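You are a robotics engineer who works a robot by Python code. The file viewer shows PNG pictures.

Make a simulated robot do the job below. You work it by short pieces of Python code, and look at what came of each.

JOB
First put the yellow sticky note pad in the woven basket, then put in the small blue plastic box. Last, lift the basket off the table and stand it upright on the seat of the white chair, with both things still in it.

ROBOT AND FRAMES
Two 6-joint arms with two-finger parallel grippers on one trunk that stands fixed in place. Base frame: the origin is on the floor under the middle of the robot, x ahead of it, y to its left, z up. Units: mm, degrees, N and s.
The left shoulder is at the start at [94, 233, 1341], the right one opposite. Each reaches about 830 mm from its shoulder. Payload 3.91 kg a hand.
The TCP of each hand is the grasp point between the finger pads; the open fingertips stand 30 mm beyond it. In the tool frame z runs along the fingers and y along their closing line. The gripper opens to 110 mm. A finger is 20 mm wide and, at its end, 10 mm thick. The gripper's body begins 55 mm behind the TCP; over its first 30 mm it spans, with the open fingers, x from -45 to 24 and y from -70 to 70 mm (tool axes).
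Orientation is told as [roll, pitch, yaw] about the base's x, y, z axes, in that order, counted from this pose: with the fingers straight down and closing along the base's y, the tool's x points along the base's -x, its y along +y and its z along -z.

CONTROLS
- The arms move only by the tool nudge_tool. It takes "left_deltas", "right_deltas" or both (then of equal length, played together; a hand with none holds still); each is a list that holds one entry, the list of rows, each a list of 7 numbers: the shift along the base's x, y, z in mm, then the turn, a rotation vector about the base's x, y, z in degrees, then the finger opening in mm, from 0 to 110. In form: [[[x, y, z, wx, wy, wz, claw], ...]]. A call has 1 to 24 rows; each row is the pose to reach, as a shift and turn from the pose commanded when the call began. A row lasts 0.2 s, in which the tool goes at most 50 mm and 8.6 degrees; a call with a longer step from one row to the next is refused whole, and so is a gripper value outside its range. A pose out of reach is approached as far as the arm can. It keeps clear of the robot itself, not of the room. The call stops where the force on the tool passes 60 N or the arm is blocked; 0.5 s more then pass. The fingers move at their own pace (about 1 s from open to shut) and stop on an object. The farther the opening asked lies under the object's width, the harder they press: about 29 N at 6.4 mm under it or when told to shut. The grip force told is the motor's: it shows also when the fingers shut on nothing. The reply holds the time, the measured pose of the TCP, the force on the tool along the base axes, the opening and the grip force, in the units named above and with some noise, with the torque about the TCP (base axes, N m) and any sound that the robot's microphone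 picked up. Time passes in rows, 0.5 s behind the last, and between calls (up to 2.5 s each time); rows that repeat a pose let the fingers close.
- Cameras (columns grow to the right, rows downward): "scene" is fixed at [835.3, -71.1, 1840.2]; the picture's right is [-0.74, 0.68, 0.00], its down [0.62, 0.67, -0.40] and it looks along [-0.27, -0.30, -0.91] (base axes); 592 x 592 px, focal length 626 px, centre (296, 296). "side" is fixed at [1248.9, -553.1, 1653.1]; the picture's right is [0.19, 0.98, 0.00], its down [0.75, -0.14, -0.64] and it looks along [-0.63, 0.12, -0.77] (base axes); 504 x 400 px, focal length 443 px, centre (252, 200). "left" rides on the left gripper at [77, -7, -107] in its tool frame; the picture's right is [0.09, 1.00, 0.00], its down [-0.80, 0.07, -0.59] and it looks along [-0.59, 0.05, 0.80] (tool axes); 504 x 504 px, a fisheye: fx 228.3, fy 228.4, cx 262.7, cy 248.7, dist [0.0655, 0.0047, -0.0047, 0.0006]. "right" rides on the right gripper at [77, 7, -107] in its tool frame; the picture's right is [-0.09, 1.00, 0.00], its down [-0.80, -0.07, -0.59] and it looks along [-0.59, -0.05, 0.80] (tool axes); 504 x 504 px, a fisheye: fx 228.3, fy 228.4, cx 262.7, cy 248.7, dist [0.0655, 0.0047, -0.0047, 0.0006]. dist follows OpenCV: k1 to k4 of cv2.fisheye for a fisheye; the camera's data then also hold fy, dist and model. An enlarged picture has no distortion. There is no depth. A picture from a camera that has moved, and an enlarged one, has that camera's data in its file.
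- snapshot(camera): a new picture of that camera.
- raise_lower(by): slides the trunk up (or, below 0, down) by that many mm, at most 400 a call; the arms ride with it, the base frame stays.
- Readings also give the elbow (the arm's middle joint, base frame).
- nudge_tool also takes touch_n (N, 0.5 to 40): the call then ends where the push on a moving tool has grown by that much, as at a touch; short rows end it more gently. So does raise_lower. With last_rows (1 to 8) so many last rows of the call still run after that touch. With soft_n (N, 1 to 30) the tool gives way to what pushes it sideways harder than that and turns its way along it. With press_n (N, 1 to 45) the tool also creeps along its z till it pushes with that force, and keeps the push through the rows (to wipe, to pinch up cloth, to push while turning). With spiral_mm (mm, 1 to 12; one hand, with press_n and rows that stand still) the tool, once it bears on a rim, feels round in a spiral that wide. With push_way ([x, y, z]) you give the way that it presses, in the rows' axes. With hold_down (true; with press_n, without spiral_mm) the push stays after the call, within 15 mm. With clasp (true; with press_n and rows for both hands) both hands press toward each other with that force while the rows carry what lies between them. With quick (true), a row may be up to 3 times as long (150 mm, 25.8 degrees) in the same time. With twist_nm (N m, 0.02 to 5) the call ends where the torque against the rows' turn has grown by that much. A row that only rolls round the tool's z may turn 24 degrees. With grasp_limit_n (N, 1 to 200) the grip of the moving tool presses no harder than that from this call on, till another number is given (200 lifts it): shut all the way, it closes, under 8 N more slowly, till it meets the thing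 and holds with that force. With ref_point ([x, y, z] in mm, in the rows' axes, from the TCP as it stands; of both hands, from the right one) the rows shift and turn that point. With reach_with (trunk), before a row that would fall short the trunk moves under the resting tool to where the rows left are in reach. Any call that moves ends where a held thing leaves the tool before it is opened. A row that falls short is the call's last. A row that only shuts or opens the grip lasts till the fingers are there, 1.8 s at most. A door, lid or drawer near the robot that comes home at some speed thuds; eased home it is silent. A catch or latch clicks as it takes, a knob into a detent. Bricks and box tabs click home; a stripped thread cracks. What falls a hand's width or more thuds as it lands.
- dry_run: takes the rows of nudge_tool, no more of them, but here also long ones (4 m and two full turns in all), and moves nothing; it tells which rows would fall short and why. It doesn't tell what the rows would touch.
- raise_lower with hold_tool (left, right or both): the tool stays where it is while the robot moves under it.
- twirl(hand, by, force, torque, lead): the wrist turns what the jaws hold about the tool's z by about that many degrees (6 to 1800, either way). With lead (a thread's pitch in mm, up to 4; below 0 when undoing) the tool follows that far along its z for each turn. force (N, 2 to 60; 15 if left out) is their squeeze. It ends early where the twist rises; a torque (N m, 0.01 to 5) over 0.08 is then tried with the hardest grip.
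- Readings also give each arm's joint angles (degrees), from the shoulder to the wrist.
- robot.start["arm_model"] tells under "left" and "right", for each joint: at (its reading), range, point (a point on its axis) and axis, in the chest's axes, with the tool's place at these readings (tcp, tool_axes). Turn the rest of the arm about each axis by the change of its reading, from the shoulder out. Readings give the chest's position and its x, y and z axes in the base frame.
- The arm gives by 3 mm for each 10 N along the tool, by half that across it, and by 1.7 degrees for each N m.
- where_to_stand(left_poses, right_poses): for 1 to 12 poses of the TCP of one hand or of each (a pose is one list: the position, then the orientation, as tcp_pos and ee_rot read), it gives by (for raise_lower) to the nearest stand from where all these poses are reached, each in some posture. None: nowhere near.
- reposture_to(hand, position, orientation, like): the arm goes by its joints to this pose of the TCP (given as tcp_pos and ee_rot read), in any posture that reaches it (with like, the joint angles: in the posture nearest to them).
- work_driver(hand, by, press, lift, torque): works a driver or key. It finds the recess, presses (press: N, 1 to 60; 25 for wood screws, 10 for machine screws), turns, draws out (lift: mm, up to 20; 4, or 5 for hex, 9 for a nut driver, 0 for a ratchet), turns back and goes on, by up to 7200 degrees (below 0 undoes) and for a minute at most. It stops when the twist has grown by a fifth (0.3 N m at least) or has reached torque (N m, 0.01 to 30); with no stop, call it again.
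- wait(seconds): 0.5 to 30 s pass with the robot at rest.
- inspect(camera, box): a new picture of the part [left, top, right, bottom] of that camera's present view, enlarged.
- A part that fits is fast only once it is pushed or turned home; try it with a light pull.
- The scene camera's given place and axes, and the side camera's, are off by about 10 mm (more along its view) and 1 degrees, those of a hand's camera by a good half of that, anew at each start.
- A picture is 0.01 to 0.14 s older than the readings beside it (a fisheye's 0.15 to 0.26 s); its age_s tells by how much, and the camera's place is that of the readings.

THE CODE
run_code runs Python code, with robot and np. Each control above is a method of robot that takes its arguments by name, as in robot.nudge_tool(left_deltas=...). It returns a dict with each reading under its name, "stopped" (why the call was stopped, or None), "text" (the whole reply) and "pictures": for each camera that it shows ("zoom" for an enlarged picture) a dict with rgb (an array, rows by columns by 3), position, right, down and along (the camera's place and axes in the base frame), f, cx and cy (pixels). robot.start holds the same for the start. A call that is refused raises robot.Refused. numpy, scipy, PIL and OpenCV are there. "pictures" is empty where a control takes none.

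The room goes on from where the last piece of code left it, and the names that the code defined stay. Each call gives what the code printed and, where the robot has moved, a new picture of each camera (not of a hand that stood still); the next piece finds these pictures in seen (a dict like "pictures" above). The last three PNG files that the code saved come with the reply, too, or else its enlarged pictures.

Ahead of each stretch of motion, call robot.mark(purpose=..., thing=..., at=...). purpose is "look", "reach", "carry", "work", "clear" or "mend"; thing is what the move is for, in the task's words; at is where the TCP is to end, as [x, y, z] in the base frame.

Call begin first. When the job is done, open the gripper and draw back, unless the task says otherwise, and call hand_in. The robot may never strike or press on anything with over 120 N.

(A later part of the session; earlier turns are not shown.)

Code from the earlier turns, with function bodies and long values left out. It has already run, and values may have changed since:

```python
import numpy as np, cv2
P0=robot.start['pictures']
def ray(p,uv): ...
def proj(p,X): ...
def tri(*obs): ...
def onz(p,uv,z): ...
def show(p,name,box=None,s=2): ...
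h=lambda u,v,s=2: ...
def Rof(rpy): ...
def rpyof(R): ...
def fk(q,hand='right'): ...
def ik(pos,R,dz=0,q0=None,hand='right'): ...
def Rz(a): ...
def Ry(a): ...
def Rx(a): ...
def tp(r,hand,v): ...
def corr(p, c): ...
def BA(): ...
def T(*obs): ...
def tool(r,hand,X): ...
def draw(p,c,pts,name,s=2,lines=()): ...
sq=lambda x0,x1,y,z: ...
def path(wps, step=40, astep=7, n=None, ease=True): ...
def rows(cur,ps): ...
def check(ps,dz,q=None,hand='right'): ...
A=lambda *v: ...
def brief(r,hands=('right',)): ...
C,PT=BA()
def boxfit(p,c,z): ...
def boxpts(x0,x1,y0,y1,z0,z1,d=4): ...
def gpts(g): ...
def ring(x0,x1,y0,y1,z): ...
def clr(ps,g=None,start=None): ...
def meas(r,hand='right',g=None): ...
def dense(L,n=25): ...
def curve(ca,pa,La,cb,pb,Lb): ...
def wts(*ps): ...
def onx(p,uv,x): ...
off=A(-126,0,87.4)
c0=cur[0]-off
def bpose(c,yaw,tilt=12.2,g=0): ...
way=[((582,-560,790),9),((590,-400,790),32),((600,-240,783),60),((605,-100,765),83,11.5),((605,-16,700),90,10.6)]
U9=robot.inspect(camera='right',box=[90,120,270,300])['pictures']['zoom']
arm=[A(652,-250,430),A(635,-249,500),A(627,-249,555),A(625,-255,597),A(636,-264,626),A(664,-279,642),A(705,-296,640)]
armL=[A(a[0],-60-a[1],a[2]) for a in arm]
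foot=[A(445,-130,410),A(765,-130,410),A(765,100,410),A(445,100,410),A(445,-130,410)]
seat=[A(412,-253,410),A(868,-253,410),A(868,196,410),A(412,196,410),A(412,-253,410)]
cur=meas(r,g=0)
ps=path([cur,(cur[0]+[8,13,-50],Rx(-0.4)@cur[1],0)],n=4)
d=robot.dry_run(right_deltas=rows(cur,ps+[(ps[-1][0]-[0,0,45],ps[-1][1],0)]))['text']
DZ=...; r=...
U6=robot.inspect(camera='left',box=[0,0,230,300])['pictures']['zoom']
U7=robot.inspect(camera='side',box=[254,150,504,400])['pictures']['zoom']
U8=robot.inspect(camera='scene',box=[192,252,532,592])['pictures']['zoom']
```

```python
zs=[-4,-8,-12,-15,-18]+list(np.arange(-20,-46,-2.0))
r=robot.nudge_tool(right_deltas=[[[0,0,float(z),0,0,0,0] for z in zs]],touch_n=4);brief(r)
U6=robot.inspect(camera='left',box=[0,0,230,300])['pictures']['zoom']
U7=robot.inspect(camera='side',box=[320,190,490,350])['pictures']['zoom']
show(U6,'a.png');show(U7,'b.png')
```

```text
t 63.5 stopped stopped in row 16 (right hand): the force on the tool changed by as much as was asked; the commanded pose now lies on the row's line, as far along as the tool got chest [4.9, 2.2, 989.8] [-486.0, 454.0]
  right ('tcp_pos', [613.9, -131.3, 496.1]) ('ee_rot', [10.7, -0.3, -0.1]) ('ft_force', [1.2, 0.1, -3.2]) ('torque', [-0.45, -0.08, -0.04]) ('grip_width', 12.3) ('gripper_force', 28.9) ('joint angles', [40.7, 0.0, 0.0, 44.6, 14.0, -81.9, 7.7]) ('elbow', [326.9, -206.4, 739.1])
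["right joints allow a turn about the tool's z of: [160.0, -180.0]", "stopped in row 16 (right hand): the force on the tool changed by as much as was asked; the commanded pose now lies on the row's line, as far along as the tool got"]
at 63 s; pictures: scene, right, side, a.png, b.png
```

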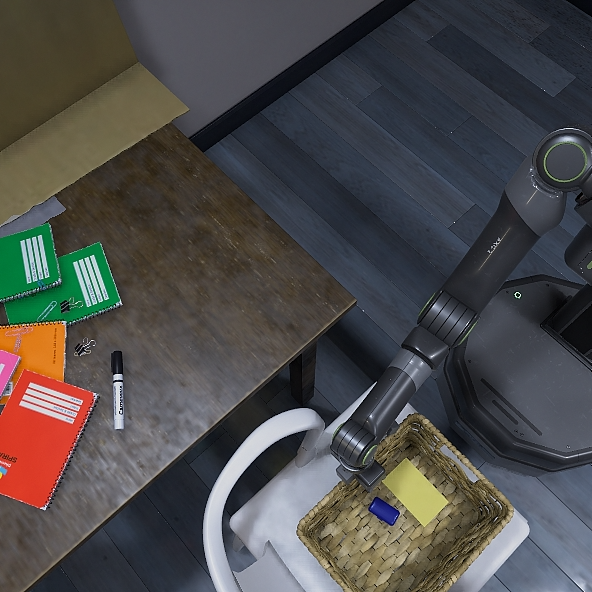

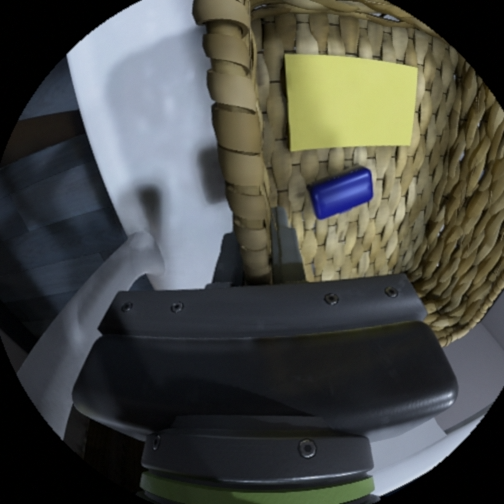

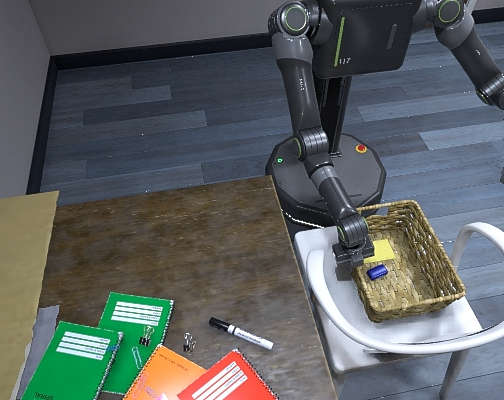

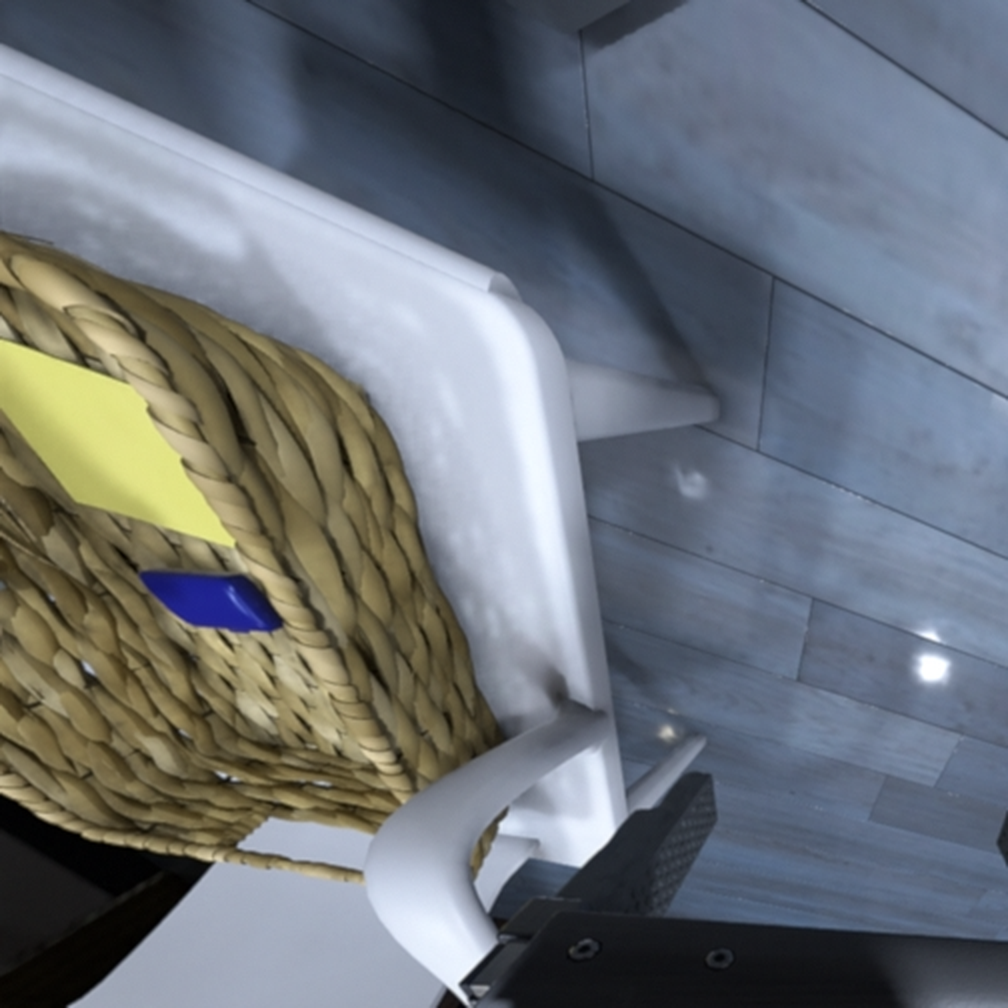

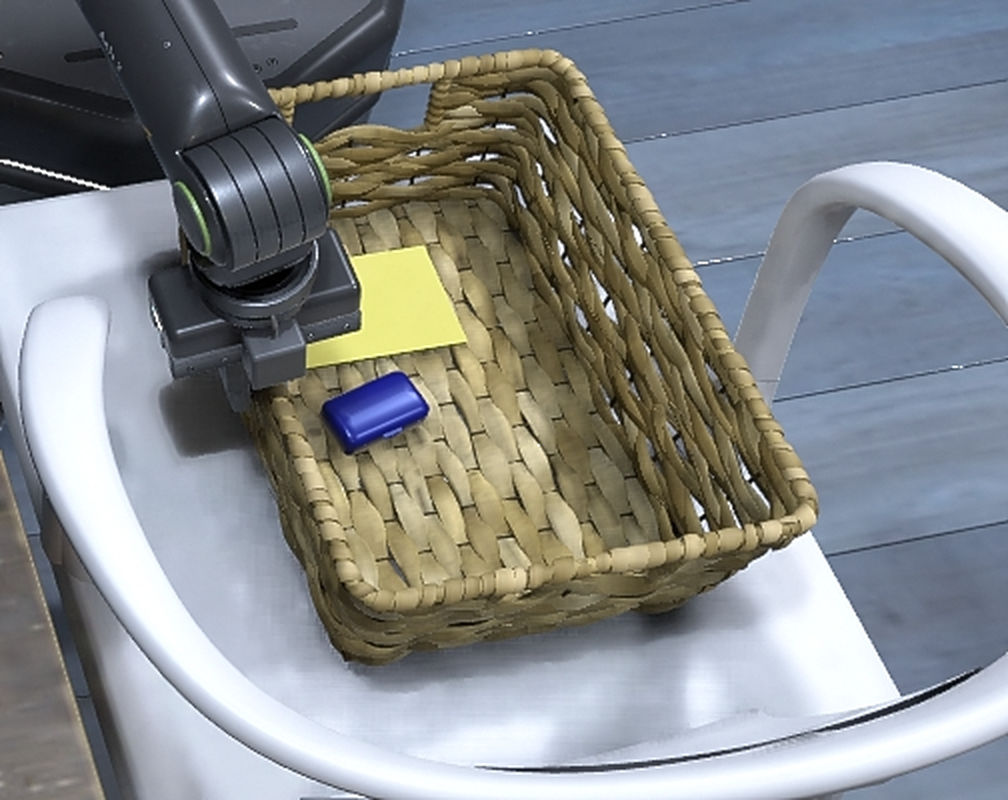

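```python
cur=meas(r,g=50);cur=(cur[0]-[0,0,1.2],cur[1],50)
ps=path([cur,(cur[0]+[0,-10,85],cur[1],50),(A(598,-143,645),Ry(-6)@Rof([7,0,0]),65),(A(555,-150,690),Ry(-16)@Rof([3,0,0]),80)],step=35)
check(ps,DZ,r['right_joint angles'])
d=robot.dry_run(right_deltas=rows(cur,ps))['text'];print(d)
if 'short' not in d:
    robot.mark(purpose='clear',thing='woven basket',at=list(map(float,ps[-1][0])))
    r=robot.nudge_tool(right_deltas=[[[0,0,-1.2,0,0,0,0],[0,0,-1.2,0,0,0,50]]]);brief(r)
    if r['right_grip_width']>45 and np.linalg.norm(r['right_ft_force'])<2.5:
        r=robot.nudge_tool(right_deltas=rows(cur,ps));brief(r)
U6=robot.inspect(camera='left',box=[0,0,230,300])['pictures']['zoom']
U7=robot.inspect(camera='side',box=[284,180,504,380])['pictures']['zoom']
U8=robot.inspect(camera='scene',box=[192,252,532,592])['pictures']['zoom']
show(U6,'a.png');show(U7,'b.png');show(U8,'c.png',s=1.5)
```

```text
[ 614. -134.  508.] [11. -0. -0.] 50 [ 40.5   0.2   0.   47.7  14.  -84.9   8.2] 0.0 [ 328. -212.  731.] [ 613. -169.  695.]
   [ 614. -137.  536.] [11. -0. -0.] 50 [ 39.9   0.7   0.   54.1  14.3 -90.6   9.2] 0.0 [ 326. -216.  729.] [ 613. -173.  722.]
   [ 614. -141.  570.] [11. -0. -0.] 50 [ 40.    1.4   0.   60.5  15.  -97.1  10.6] 0.0 [ 327. -220.  730.] [ 613. -176.  757.]
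   [ 611. -142.  604.] [10. -1. -0.] 53 [  39.9    1.4    0.    67.6   14.3 -103.    12. ] 0.0 [ 326. -220.  730.] [ 607. -175.  791.]
   [ 601. -143.  637.] [ 8. -5. -0.] 63 [  38.2    0.2    0.    77.8   10.4 -108.3   12.4] 0.0 [ 317. -214.  722.] [ 585. -168.  825.]
   [ 584. -145.  666.] [  5. -10.   0.] 71 [  35.4   -1.7    0.    89.     5.3 -112.7   11.3] 0.0 [ 302. -206.  711.] [ 552. -163.  853.]
   [ 565. -148.  683.] [  4. -14.  -0.] 77 [  32.2   -3.7    0.    98.1    0.5 -114.9    9.2] 0.0 [ 285. -197.  699.] [ 519. -161.  867.]
   [ 555. -150.  690.] [  3. -16.   0.] 80 [  30.5   -4.9    0.   102.1   -2.2 -115.     7.6] 2.0 [ 274. -191.  694.] [ 503. -160.  871.]
every row is in reach
t 64.7 stopped None chest [4.6, 2.2, 989.8] [-486.0, 454.0]
  right ('tcp_pos', [612.9, -130.4, 495.1]) ('ee_rot', [10.4, -0.1, -0.1]) ('ft_force', [-0.4, 0.3, -0.7]) ('torque', [0.01, 0.01, 0.0]) ('grip_width', 50.2) ('gripper_force', 0.1) ('joint angles', [40.7, -0.2, 0.0, 44.3, 13.6, -81.6, 7.8]) ('elbow', [326.1, -209.2, 737.0])
["right joints allow a turn about the tool's z of: [160.0, -180.0]"]
t 67.4 stopped None chest [2.6, 2.8, 991.7] [-486.0, 454.0]
  right ('tcp_pos', [554.5, -149.6, 690.4]) ('ee_rot', [2.6, -15.6, 0.1]) ('ft_force', [1.5, 0.4, -0.6]) ('torque', [-0.01, -0.02, 0.0]) ('grip_width', 80.2) ('gripper_force', 0.0) ('joint angles', [30.1, -4.9, 0.0, 102.6, -2.6, -115.5, 7.2]) ('elbow', [272.0, -190.7, 697.1])
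["right joints allow a turn about the tool's z of: [160.0, -180.0]"]
at 67 s; pictures: scene, right, side, a.png, b.png, c.png
```

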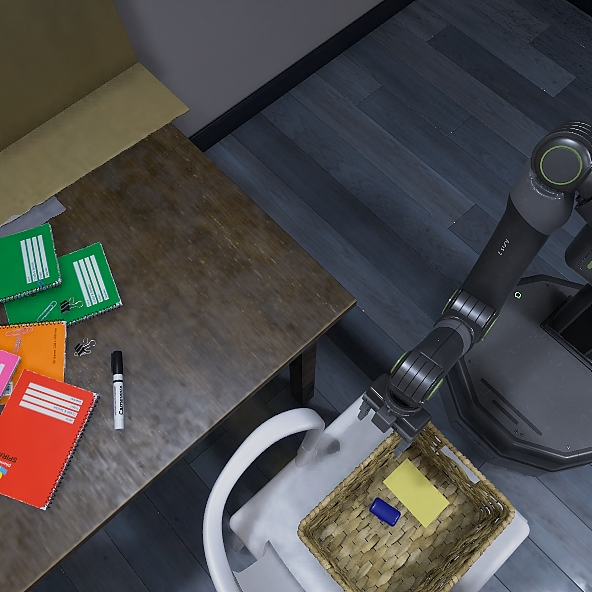

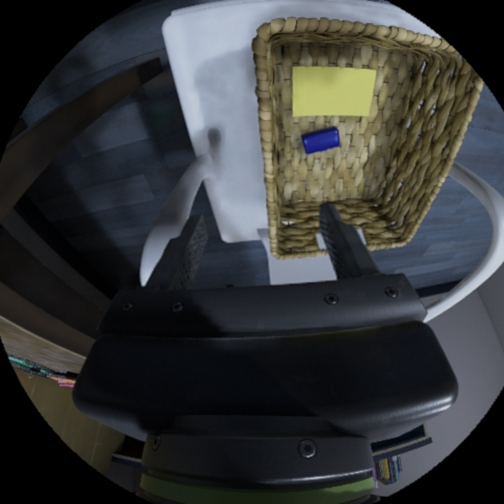

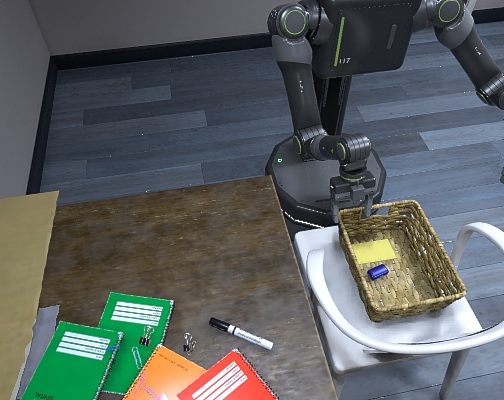

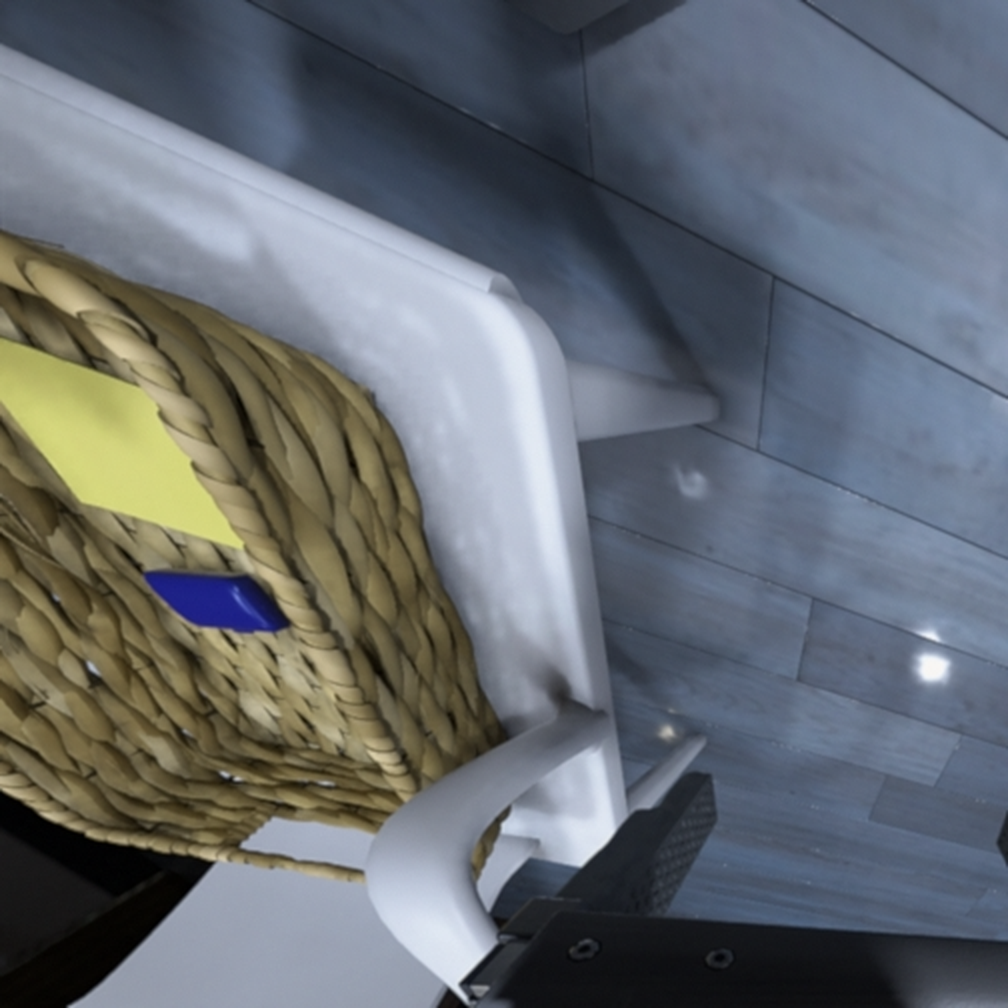

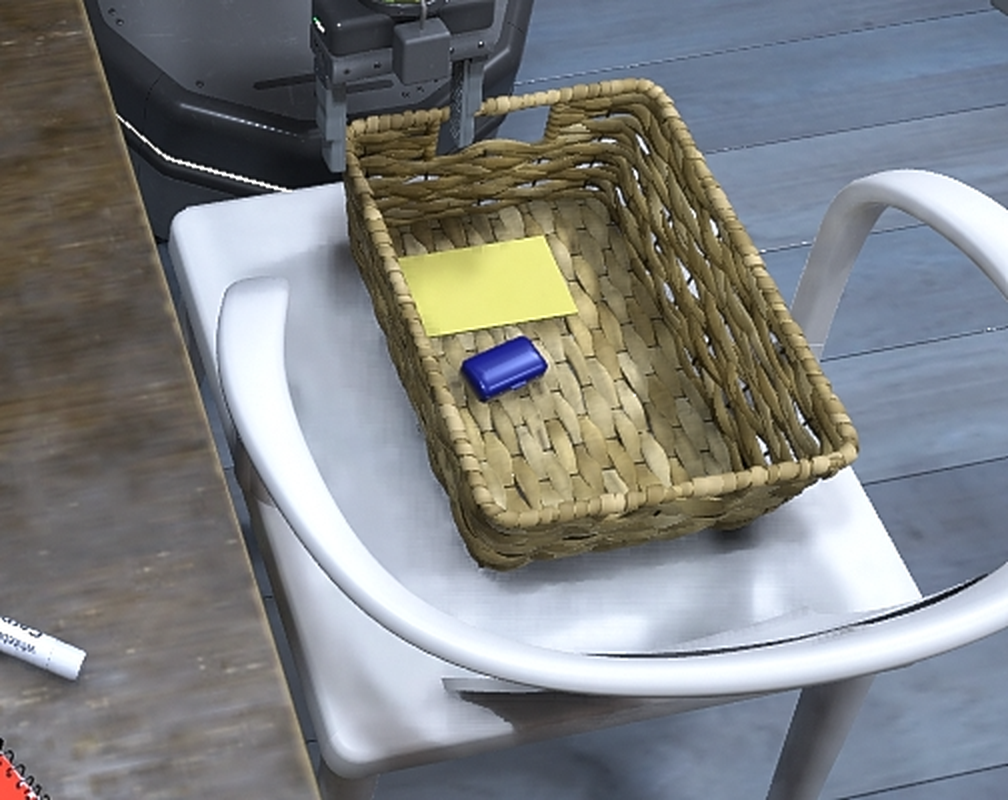

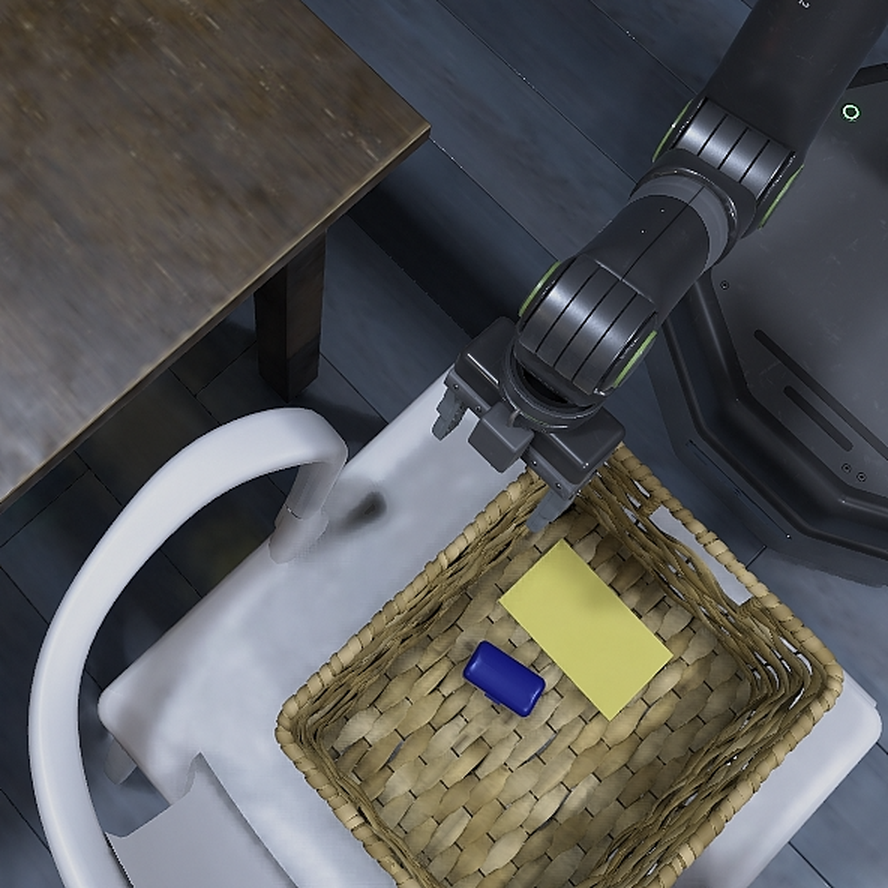

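Request:
hand_in()

```text
Handed in.
```

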